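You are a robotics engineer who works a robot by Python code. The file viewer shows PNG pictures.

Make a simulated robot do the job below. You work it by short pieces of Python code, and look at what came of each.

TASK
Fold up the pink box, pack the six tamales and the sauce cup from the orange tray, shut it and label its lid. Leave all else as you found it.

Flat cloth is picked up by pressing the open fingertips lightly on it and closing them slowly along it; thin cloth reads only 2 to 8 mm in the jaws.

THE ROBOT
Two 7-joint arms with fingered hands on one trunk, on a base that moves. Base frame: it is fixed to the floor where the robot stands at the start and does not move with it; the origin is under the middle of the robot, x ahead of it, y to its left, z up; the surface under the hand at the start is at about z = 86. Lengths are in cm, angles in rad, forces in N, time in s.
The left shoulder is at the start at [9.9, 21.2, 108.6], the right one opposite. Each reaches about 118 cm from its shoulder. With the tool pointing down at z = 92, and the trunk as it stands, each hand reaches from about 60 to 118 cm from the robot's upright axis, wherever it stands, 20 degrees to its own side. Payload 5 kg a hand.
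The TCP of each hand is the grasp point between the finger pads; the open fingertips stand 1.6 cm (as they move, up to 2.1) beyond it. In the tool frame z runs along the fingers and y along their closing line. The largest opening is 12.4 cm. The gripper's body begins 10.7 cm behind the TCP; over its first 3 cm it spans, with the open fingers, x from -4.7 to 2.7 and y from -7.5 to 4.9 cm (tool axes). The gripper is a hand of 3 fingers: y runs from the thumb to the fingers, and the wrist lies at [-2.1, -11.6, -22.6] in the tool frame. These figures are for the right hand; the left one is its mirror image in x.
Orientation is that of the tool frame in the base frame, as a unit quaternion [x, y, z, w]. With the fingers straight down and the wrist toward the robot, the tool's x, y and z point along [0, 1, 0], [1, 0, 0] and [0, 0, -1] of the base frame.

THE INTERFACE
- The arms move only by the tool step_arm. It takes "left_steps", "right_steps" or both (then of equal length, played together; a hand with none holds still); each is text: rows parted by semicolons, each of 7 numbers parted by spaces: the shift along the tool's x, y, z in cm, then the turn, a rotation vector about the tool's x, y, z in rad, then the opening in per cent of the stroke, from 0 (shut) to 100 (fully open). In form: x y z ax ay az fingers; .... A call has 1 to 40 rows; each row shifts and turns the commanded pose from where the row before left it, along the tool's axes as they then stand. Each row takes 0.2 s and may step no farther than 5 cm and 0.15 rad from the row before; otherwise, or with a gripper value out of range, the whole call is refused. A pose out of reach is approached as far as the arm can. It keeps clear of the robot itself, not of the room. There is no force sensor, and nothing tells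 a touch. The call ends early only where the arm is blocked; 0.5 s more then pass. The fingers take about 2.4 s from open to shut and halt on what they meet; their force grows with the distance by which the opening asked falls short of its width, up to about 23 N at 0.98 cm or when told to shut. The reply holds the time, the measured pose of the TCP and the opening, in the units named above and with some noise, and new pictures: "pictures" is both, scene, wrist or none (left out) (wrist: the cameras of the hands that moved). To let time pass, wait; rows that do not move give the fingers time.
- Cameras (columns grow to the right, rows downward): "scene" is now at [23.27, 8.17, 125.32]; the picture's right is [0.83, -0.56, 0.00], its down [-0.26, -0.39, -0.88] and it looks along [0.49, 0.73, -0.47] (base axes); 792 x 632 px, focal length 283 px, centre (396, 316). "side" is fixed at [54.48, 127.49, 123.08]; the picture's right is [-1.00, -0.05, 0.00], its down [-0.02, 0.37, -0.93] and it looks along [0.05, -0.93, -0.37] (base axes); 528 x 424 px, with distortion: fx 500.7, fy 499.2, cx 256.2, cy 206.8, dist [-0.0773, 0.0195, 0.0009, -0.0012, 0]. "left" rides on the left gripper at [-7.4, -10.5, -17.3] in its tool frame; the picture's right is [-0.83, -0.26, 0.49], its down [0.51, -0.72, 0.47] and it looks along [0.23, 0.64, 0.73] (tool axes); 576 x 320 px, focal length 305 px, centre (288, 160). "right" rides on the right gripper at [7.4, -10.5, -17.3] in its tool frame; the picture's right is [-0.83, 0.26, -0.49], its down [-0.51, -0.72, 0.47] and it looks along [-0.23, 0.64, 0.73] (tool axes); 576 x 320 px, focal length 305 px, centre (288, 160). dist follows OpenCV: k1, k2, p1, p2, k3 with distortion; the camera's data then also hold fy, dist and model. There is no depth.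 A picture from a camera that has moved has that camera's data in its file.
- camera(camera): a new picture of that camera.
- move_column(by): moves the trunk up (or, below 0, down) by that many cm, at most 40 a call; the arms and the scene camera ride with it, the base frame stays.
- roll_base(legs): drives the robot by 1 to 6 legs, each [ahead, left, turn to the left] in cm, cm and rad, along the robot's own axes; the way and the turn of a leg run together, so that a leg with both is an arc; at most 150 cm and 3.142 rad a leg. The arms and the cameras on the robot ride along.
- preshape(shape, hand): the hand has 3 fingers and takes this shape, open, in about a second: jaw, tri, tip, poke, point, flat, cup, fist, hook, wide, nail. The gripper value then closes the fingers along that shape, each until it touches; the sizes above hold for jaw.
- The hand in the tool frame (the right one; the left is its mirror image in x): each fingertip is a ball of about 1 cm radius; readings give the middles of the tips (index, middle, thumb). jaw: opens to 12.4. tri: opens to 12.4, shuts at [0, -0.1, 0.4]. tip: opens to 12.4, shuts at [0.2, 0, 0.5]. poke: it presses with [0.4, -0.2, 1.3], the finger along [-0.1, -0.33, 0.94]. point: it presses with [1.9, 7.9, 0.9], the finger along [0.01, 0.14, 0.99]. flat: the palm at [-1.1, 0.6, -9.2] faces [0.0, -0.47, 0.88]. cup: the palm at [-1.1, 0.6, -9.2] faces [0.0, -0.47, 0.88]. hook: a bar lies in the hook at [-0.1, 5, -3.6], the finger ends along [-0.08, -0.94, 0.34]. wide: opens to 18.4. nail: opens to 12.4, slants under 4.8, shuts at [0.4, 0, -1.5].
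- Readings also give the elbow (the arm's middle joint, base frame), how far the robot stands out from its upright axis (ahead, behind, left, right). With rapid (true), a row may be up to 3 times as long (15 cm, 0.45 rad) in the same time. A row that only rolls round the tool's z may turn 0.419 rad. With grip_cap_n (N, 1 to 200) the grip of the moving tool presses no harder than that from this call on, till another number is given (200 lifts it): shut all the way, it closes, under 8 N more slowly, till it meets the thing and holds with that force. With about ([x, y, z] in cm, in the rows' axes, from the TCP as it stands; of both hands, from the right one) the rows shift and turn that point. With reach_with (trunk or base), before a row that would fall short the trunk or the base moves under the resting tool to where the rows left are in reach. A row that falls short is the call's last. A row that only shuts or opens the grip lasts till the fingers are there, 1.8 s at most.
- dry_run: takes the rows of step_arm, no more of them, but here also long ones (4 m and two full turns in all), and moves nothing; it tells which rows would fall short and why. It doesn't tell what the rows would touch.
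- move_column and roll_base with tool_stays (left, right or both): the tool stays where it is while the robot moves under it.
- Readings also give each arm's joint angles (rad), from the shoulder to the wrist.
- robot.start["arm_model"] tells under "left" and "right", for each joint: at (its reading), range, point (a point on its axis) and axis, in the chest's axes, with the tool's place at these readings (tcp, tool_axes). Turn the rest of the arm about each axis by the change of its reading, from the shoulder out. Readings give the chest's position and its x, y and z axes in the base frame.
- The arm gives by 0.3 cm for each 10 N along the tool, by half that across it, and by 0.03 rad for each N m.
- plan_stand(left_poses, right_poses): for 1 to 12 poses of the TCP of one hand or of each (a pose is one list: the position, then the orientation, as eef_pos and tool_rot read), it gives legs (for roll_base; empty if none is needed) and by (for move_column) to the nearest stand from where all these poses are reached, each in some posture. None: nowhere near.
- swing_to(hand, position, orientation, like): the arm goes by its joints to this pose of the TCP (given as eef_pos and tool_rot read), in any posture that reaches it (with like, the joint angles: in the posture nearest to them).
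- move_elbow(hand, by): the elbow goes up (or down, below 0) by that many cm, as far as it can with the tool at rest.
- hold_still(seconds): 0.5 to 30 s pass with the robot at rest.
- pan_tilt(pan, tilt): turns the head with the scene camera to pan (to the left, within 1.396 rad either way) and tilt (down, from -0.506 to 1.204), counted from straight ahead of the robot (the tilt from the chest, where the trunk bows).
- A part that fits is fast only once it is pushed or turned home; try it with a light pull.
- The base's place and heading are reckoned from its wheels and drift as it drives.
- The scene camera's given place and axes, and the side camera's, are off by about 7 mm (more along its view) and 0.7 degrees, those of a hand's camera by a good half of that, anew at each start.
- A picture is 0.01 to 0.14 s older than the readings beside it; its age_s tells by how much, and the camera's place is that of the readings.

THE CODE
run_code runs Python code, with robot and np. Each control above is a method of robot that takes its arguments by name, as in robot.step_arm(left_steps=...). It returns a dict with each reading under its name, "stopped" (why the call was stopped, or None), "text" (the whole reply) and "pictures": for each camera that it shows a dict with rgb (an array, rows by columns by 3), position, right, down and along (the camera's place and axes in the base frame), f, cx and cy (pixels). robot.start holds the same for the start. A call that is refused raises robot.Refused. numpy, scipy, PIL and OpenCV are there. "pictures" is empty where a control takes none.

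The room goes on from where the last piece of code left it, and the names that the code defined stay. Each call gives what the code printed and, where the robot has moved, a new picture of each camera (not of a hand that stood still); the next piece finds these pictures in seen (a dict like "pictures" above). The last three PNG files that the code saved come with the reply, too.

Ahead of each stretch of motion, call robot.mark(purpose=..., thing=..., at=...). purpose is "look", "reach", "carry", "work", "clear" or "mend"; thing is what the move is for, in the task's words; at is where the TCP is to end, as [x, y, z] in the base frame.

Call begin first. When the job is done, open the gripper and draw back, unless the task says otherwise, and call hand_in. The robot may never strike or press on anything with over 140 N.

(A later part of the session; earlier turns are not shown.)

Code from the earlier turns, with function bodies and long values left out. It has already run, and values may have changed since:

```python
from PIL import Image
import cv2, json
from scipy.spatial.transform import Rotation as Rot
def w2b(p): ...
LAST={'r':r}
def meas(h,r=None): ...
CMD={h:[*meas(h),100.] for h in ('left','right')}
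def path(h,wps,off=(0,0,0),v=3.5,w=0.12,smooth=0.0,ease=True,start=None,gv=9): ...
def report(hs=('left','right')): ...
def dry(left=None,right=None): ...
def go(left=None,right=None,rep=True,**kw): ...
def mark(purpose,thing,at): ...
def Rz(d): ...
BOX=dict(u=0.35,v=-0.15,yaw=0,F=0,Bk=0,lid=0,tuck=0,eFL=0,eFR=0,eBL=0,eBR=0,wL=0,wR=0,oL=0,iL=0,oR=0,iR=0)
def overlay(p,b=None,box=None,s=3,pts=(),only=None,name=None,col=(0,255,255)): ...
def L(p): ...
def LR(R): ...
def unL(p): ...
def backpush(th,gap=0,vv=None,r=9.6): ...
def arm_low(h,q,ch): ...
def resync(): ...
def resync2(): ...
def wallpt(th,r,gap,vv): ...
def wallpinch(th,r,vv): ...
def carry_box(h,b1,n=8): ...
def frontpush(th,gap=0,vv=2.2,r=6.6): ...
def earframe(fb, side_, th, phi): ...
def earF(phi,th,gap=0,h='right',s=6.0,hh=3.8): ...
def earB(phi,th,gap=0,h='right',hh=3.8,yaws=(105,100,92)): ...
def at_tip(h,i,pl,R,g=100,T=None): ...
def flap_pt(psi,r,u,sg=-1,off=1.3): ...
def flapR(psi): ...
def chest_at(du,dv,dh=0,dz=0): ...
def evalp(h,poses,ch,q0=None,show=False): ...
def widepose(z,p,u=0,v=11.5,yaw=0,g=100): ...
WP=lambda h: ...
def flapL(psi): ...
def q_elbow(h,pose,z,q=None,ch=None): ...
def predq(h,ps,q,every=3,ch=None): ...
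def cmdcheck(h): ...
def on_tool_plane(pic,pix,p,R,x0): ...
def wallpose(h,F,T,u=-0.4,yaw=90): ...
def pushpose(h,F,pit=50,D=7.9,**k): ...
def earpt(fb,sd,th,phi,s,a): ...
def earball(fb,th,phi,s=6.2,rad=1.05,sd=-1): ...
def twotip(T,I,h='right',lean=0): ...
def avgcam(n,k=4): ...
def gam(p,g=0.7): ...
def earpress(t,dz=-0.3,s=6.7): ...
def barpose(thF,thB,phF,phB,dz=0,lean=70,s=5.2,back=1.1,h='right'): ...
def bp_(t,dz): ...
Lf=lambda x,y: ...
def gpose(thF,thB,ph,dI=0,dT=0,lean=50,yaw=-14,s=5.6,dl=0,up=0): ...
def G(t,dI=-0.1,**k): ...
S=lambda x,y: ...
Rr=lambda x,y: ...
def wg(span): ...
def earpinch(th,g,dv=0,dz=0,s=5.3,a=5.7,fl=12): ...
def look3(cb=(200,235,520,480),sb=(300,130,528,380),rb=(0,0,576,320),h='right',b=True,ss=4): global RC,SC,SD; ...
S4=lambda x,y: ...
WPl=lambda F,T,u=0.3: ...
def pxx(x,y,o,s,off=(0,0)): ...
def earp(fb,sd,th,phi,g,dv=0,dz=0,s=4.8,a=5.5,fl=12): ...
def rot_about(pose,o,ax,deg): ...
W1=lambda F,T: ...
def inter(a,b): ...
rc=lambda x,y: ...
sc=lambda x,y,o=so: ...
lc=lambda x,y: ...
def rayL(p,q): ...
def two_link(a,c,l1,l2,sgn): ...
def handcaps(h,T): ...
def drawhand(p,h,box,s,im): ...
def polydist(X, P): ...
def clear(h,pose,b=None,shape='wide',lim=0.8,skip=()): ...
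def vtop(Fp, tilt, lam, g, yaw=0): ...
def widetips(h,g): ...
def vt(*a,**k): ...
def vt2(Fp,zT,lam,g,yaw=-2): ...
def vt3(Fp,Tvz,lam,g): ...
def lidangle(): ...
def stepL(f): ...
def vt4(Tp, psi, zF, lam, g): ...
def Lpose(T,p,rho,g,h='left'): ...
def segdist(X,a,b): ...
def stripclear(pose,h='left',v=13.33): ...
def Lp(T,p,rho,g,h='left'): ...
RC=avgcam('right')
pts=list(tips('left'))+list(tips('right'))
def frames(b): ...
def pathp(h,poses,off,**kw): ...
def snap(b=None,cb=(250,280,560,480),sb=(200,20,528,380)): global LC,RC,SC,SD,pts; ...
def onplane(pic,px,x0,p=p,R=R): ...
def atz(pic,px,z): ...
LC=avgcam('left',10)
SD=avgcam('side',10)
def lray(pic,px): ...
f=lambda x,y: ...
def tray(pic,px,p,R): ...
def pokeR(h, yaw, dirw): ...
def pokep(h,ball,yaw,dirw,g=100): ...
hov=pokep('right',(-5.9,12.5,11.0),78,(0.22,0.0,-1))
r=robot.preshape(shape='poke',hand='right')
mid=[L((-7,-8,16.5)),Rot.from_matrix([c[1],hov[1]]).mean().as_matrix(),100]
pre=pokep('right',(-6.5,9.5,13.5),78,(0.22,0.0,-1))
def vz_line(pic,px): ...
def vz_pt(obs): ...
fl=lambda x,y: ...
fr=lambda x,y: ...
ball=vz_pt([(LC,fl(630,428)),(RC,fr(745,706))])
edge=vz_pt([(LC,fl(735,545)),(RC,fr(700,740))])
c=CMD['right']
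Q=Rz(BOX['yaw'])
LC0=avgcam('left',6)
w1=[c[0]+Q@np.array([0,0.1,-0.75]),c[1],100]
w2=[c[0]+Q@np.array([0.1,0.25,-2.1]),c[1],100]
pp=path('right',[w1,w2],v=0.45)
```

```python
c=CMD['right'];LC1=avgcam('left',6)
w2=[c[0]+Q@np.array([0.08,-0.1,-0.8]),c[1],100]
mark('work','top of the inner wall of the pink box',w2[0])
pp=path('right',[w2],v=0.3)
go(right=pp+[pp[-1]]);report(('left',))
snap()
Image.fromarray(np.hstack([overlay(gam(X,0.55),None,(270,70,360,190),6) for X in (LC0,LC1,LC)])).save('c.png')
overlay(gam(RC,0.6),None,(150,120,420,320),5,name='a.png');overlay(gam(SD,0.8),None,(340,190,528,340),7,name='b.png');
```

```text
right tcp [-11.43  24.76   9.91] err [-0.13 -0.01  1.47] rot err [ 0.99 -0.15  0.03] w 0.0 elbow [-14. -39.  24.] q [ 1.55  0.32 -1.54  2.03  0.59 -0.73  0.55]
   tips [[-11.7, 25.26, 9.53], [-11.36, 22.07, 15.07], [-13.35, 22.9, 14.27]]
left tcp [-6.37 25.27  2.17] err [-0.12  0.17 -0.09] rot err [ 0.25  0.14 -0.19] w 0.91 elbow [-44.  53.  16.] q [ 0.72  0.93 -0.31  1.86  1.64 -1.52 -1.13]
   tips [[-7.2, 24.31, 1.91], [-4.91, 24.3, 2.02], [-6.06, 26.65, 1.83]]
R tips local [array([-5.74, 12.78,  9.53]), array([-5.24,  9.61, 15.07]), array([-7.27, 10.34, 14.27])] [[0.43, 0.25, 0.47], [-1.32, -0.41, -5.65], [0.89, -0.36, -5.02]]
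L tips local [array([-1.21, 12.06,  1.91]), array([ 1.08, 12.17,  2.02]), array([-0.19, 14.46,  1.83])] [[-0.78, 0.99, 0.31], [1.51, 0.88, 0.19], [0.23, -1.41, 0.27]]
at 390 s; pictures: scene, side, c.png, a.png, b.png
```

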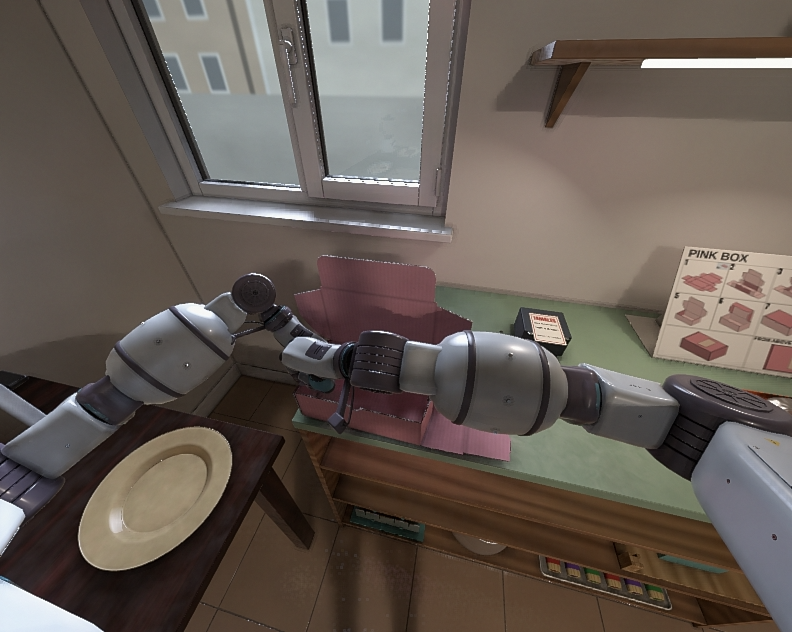

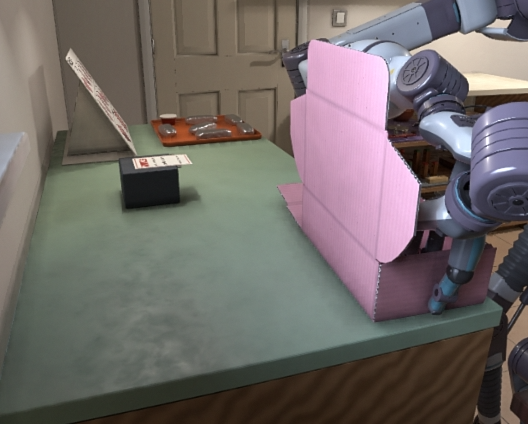

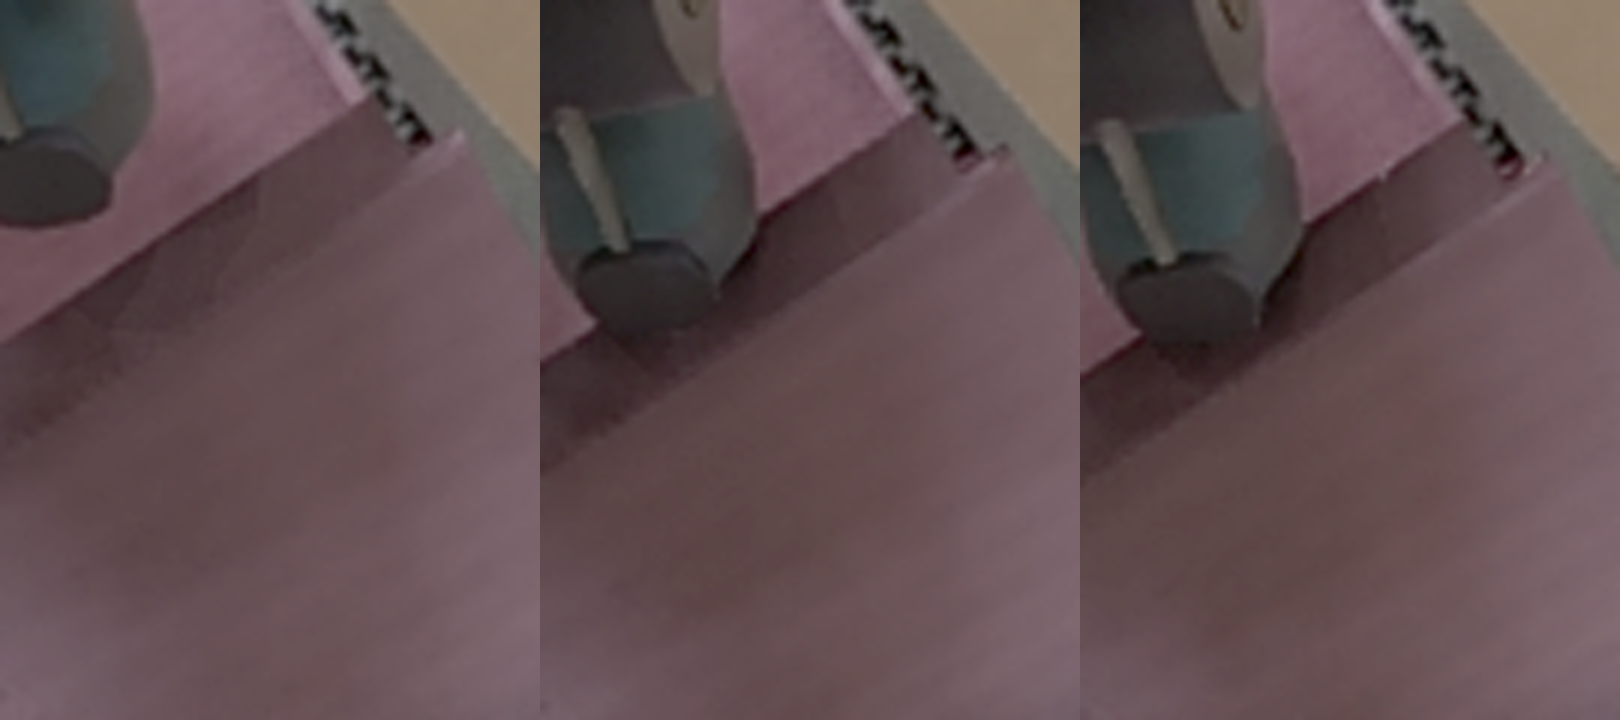

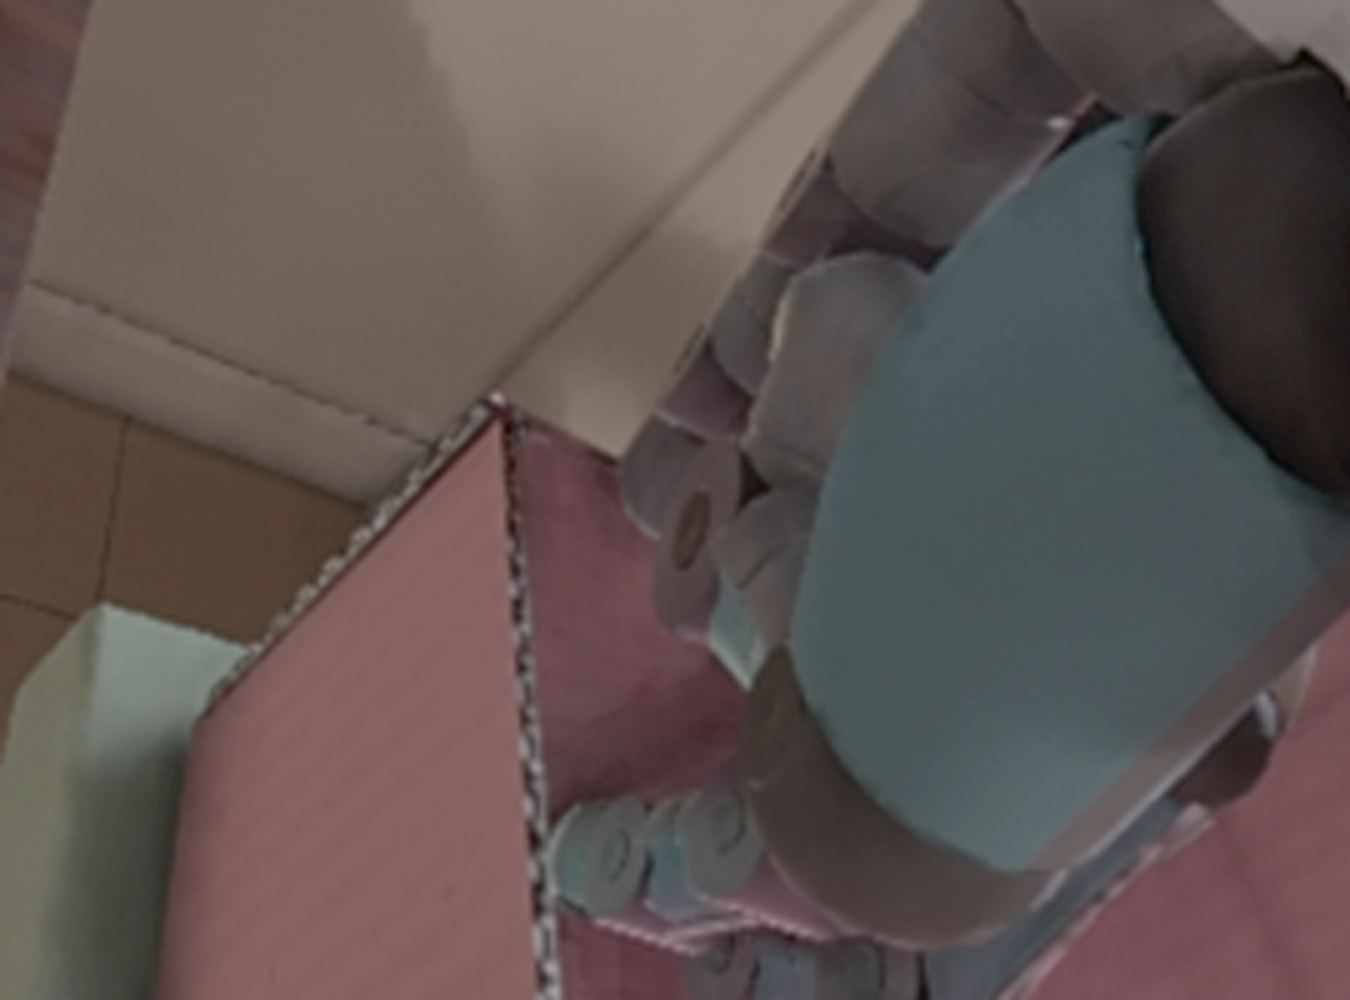

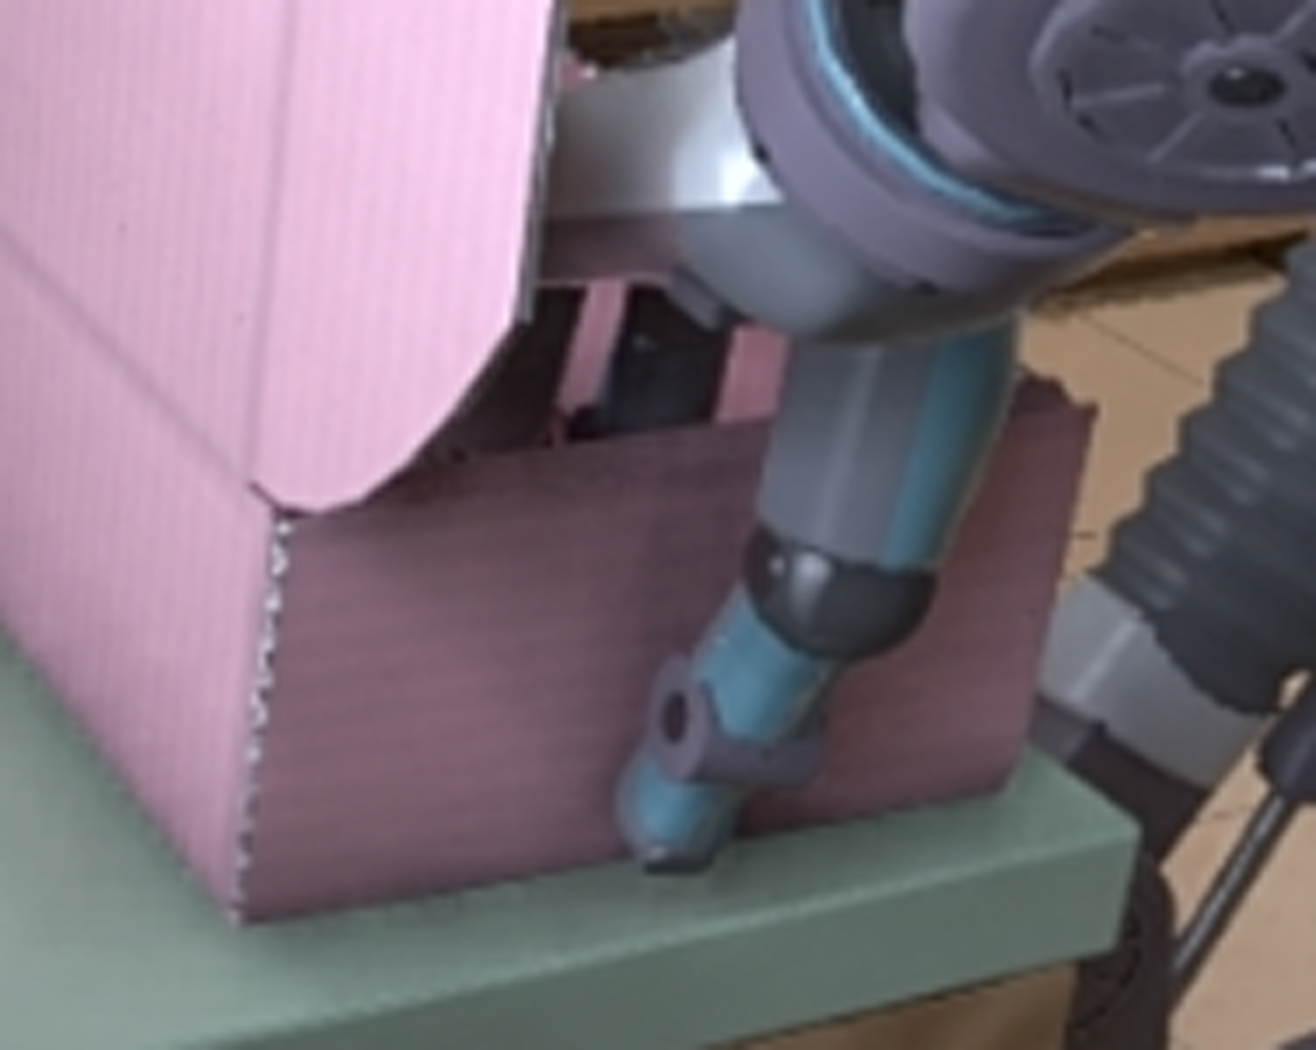

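```python
c=CMD['right'];LC2=avgcam('left',6)
w2=[c[0]+Q@np.array([-0.12,-0.05,1.5]),c[1],100]
mark('work','top of the inner wall of the pink box',w2[0])
pp=path('right',[w2],v=0.6)
go(right=pp+[pp[-1]]);report(('left',))
snap()
Image.fromarray(np.hstack([overlay(gam(X,0.55),None,(270,70,360,190),6) for X in (LC0,LC2,LC)])).save('c.png')
overlay(gam(RC,0.6),None,(150,120,420,320),5,name='a.png');overlay(gam(SD,0.8),None,(340,190,528,340),7,name='b.png');
```

```text
right tcp [-11.6   24.58   9.94] err [-0.18 -0.14 -0.  ] rot err [ 0.01  0.16 -0.13] w 0.0 elbow [-14. -38.  25.] q [ 1.57  0.31 -1.55  2.03  0.61 -0.75  0.56]
   tips [[-12.07, 24.71, 9.53], [-11.51, 21.99, 15.14], [-13.42, 22.7, 14.17]]
left tcp [-6.34 25.26  2.25] err [-0.1   0.16 -0.01] rot err [ 0.25  0.14 -0.19] w 0.93 elbow [-44.  53.  16.] q [ 0.72  0.93 -0.31  1.86  1.65 -1.52 -1.13]
   tips [[-7.18, 24.3, 1.99], [-4.88, 24.29, 2.1], [-6.04, 26.64, 1.91]]
R tips local [array([-6.09, 12.21,  9.53]), array([-5.39,  9.52, 15.14]), array([-7.33, 10.13, 14.17])] [[0.53, -0.13, 0.33], [-1.32, -0.41, -5.65], [0.8, -0.51, -4.88]]
L tips local [array([-1.18, 12.05,  1.99]), array([ 1.11, 12.16,  2.1 ]), array([-0.16, 14.45,  1.91])] [[-0.78, 0.99, 0.31], [1.51, 0.88, 0.19], [0.23, -1.41, 0.27]]
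at 391 s; pictures: scene, side, c.png, a.png, b.png
```

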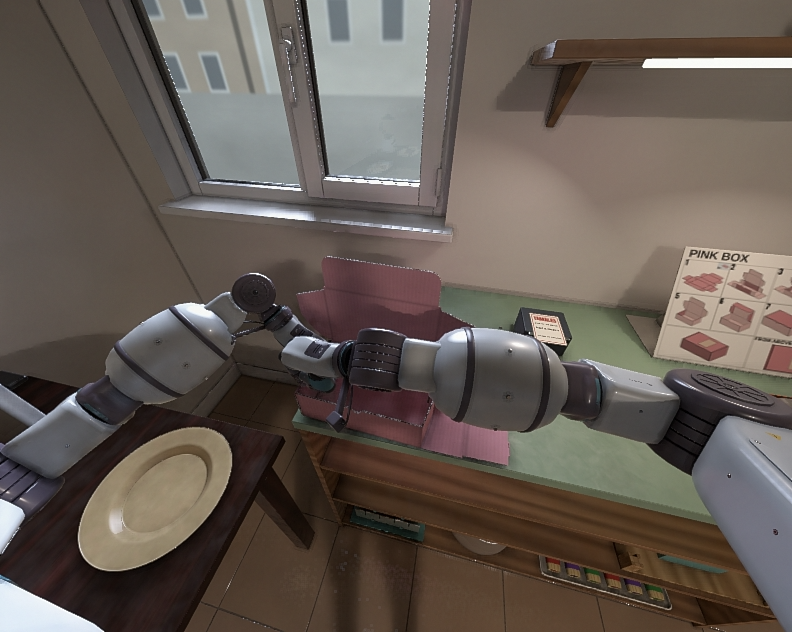

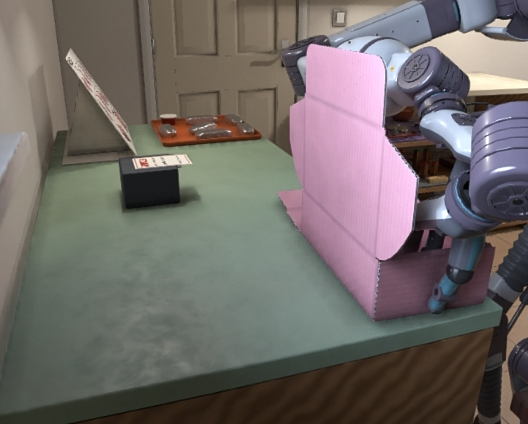

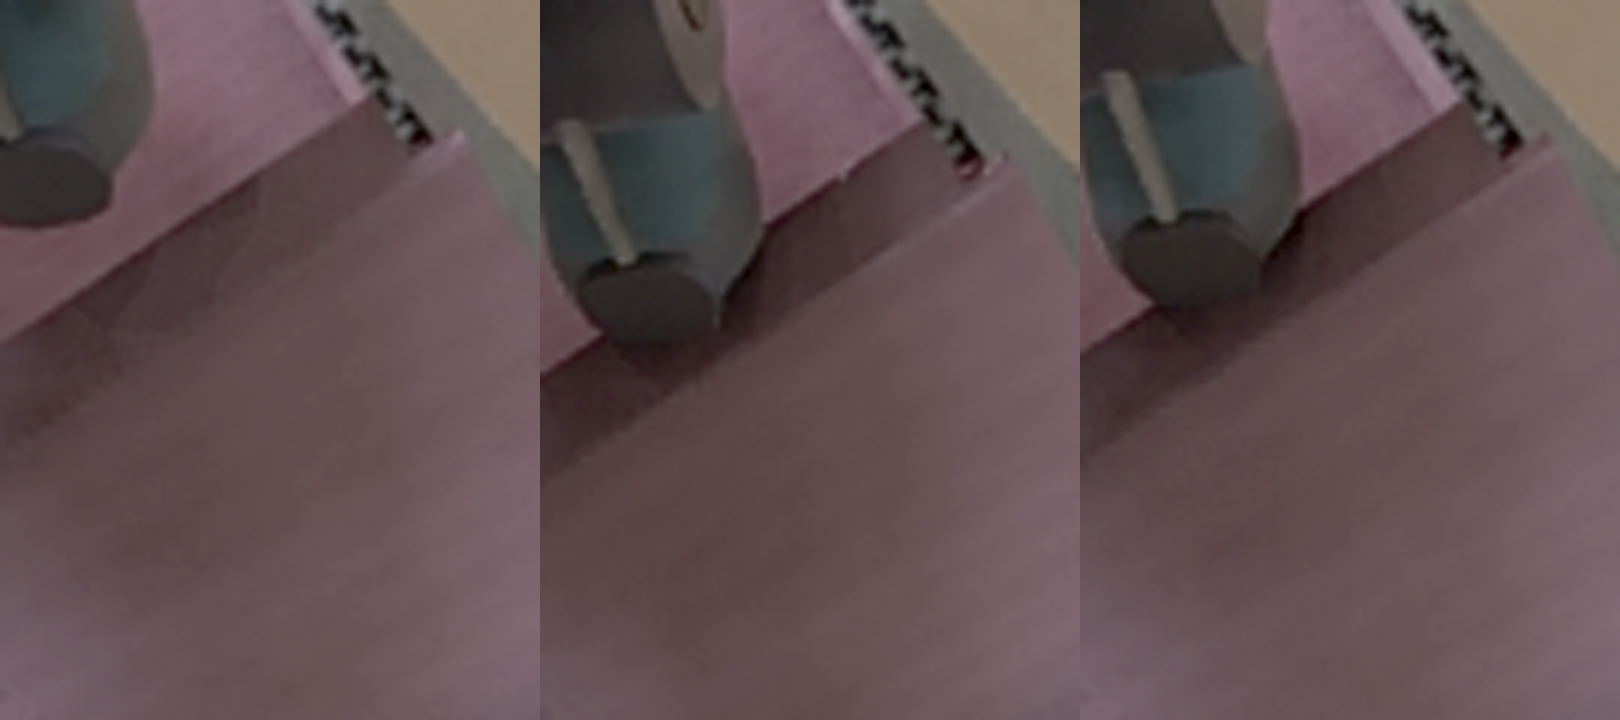

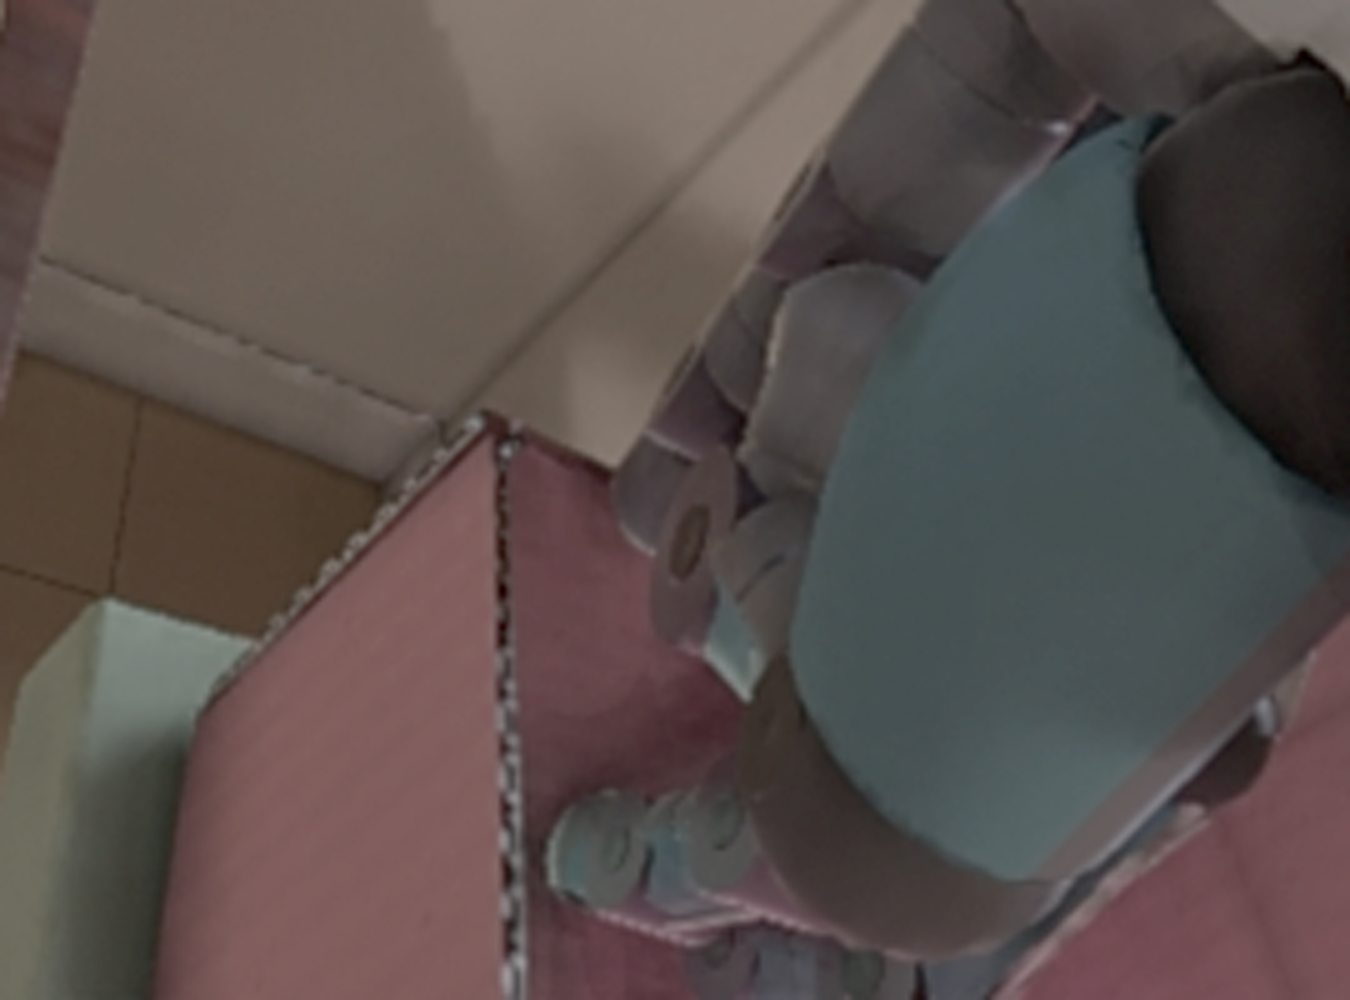

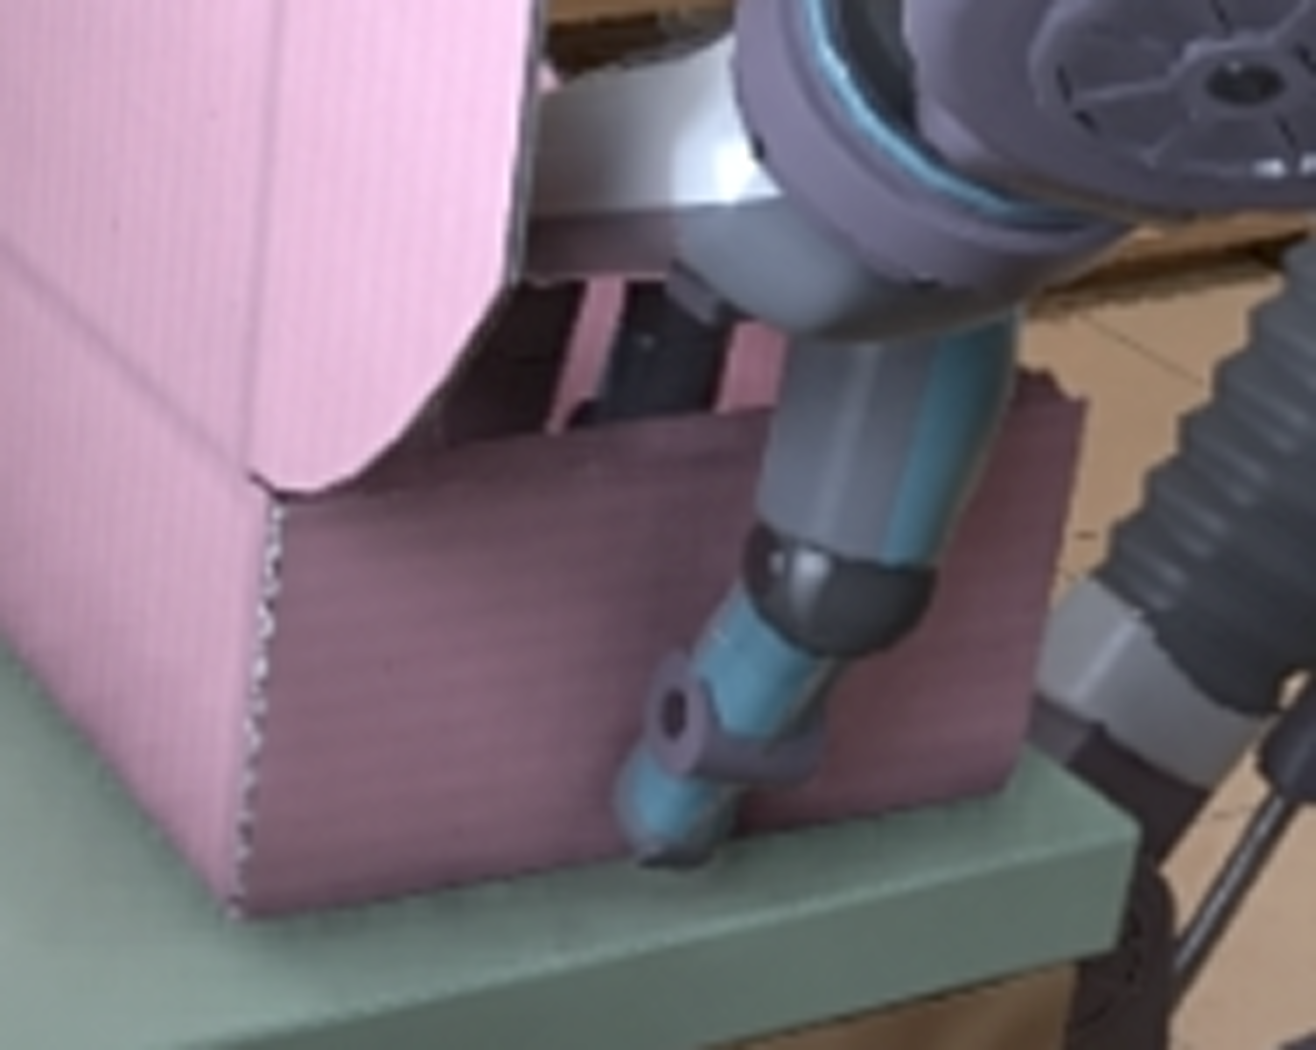

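```python
c=CMD['right']
w2=[c[0]+Q@np.array([0.05,0.0,-0.6]),c[1],100]
mark('work','top of the inner wall of the pink box',w2[0])
pp=path('right',[w2],v=0.3)
go(right=pp+[pp[-1]])
ims=[LC0,avgcam('left',4)]
cl=CMD['left']
for cap in (12,7):
    r=go(left=[cl]*4,grip_cap_n=cap,rep=False)
    print(cap,r['left_fingertips'],r['left_gripper_width'],meas('right')[0].round(2),r['right_fingertips'][0]);ims.append(avgcam('left',4))
Image.fromarray(np.hstack([overlay(gam(X,0.55),None,(285,70,365,170),5) for X in ims])).save('c.png')
RC=avgcam('right');SD=avgcam('side')
overlay(gam(RC,0.6),None,(150,120,420,320),5,name='a.png');overlay(gam(SD,0.8),None,(340,190,528,340),7,name='b.png');
```

```text
right tcp [-11.47  24.58   9.93] err [-0.1  -0.14  0.59] rot err [ 0.41 -0.07 -0.13] w 0.0 elbow [-14. -38.  25.] q [ 1.57  0.32 -1.55  2.03  0.6  -0.74  0.56]
   tips [[-11.83, 24.89, 9.64], [-11.4, 21.95, 15.12], [-13.45, 22.68, 14.22]]
12 [[-0.84, 1.1, 0.44], [1.48, 1.01, 0.24], [0.34, -1.53, 0.36]] 0.84 [-11.45  24.57   9.98] [0.46, 0.1, 0.3]
7 [[-0.84, 1.1, 0.44], [1.51, 0.97, 0.35], [0.21, -1.61, 0.25]] 0.86 [-11.44  24.56   9.92] [0.5, 0.1, 0.46]
at 395 s; pictures: scene, side, c.png, a.png, b.png
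```

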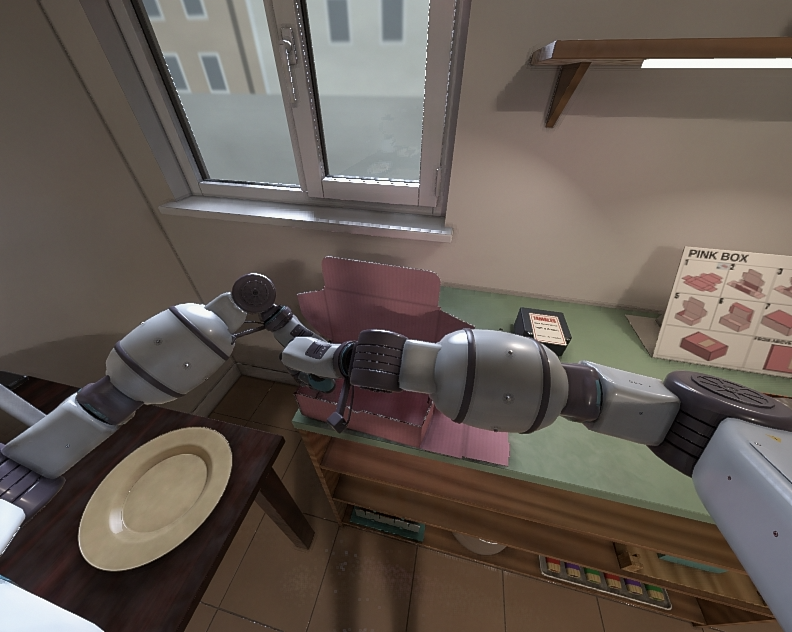

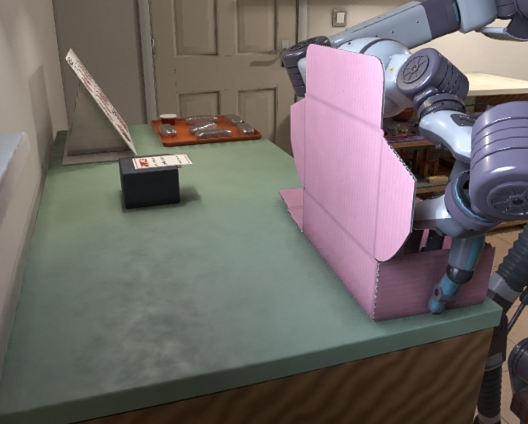

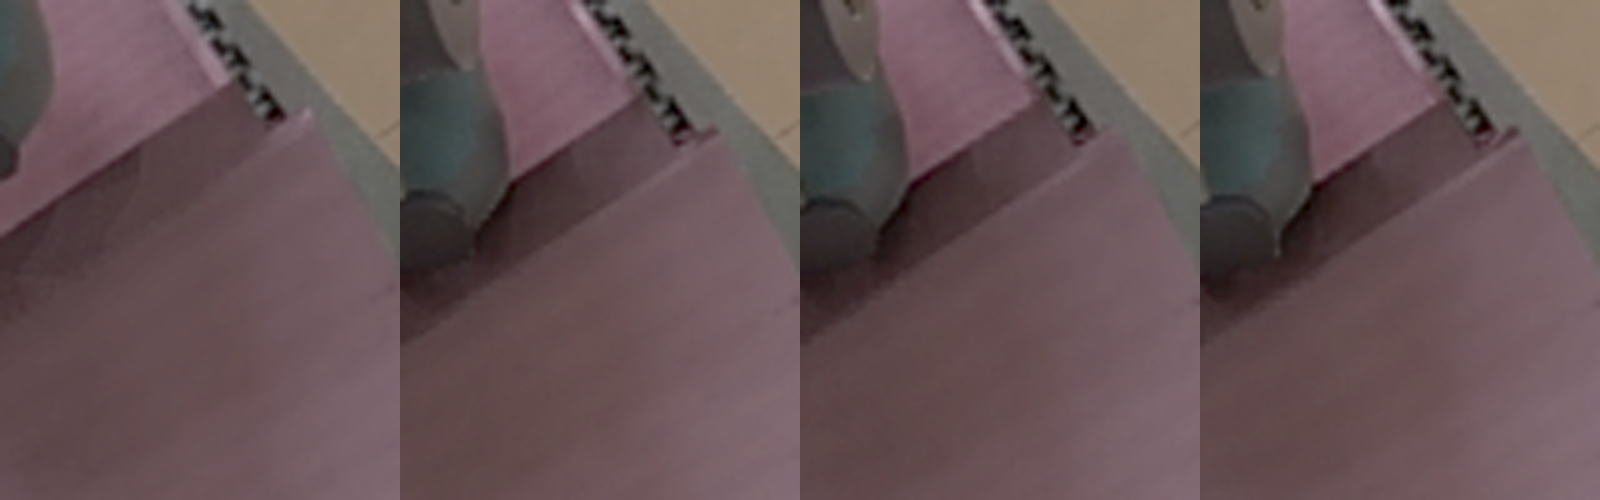

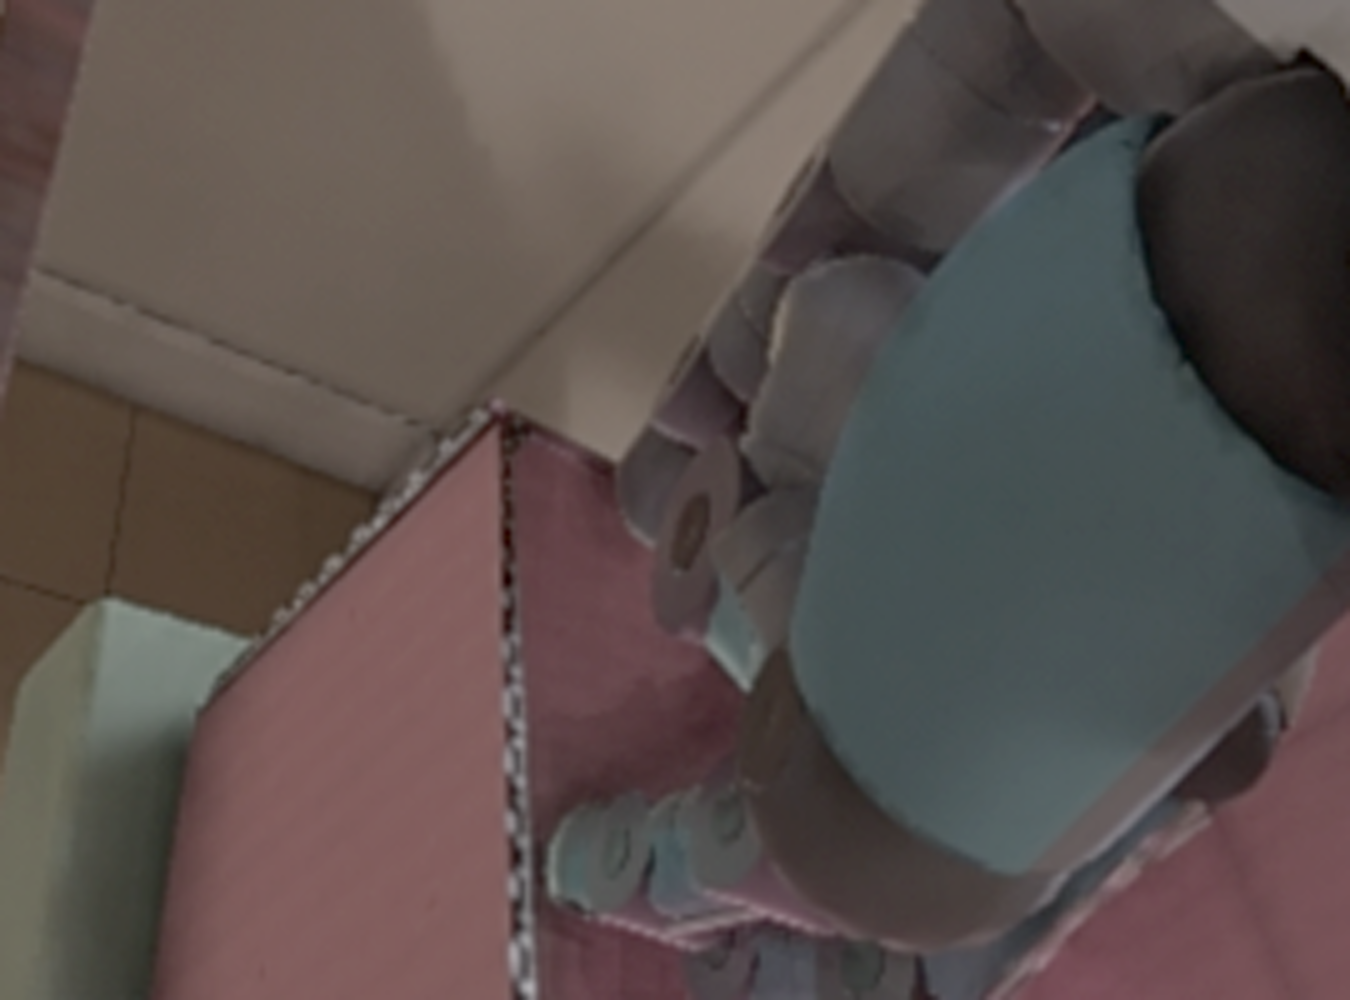

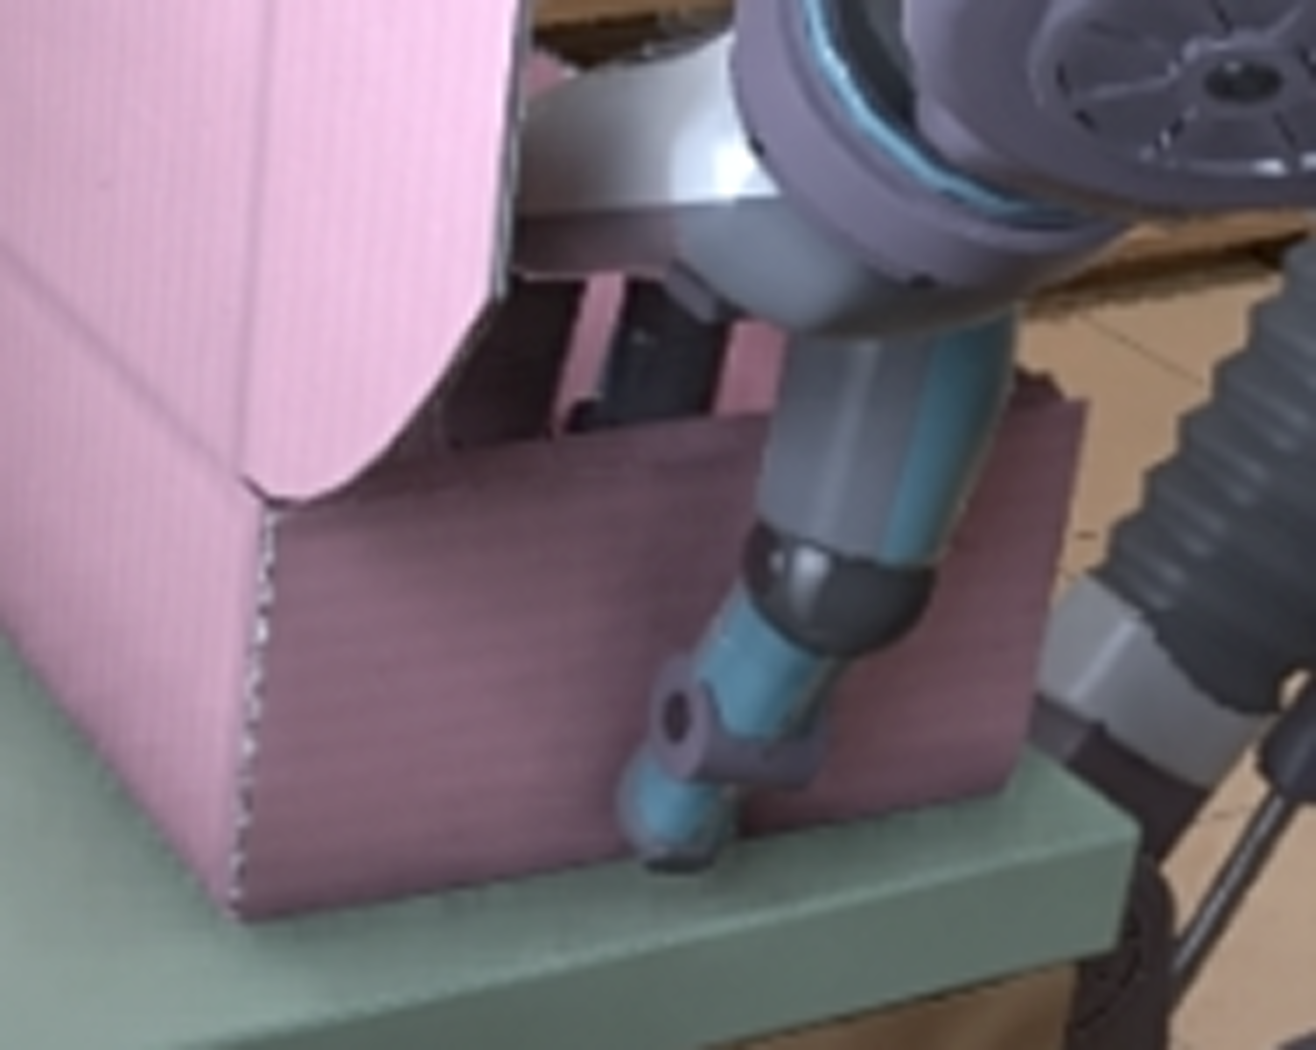

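```python
RC=avgcam('right',16);LC=avgcam('left',16);SC=avgcam('scene',12)
def enh(p,box,s,g=0.6):
    im=p['rgb'][box[1]:box[3],box[0]:box[2]].astype(float);lo,hi=np.percentile(im,0.5),np.percentile(im,99)
    im=(np.clip((im-lo)/(hi-lo),0,1)**g*255).astype(np.uint8);return cv2.resize(im,None,fx=s,fy=s,interpolation=cv2.INTER_CUBIC)
Image.fromarray(enh(RC,(230,190,290,240),22,0.8)).save('a.png')
Image.fromarray(enh(LC,(290,70,360,130),20,0.8)).save('b.png')
Image.fromarray(enh(RC,(235,230,320,320),14,0.8)).save('c.png')
```

```text
at 395 s; pictures: a.png, b.png, c.png
```

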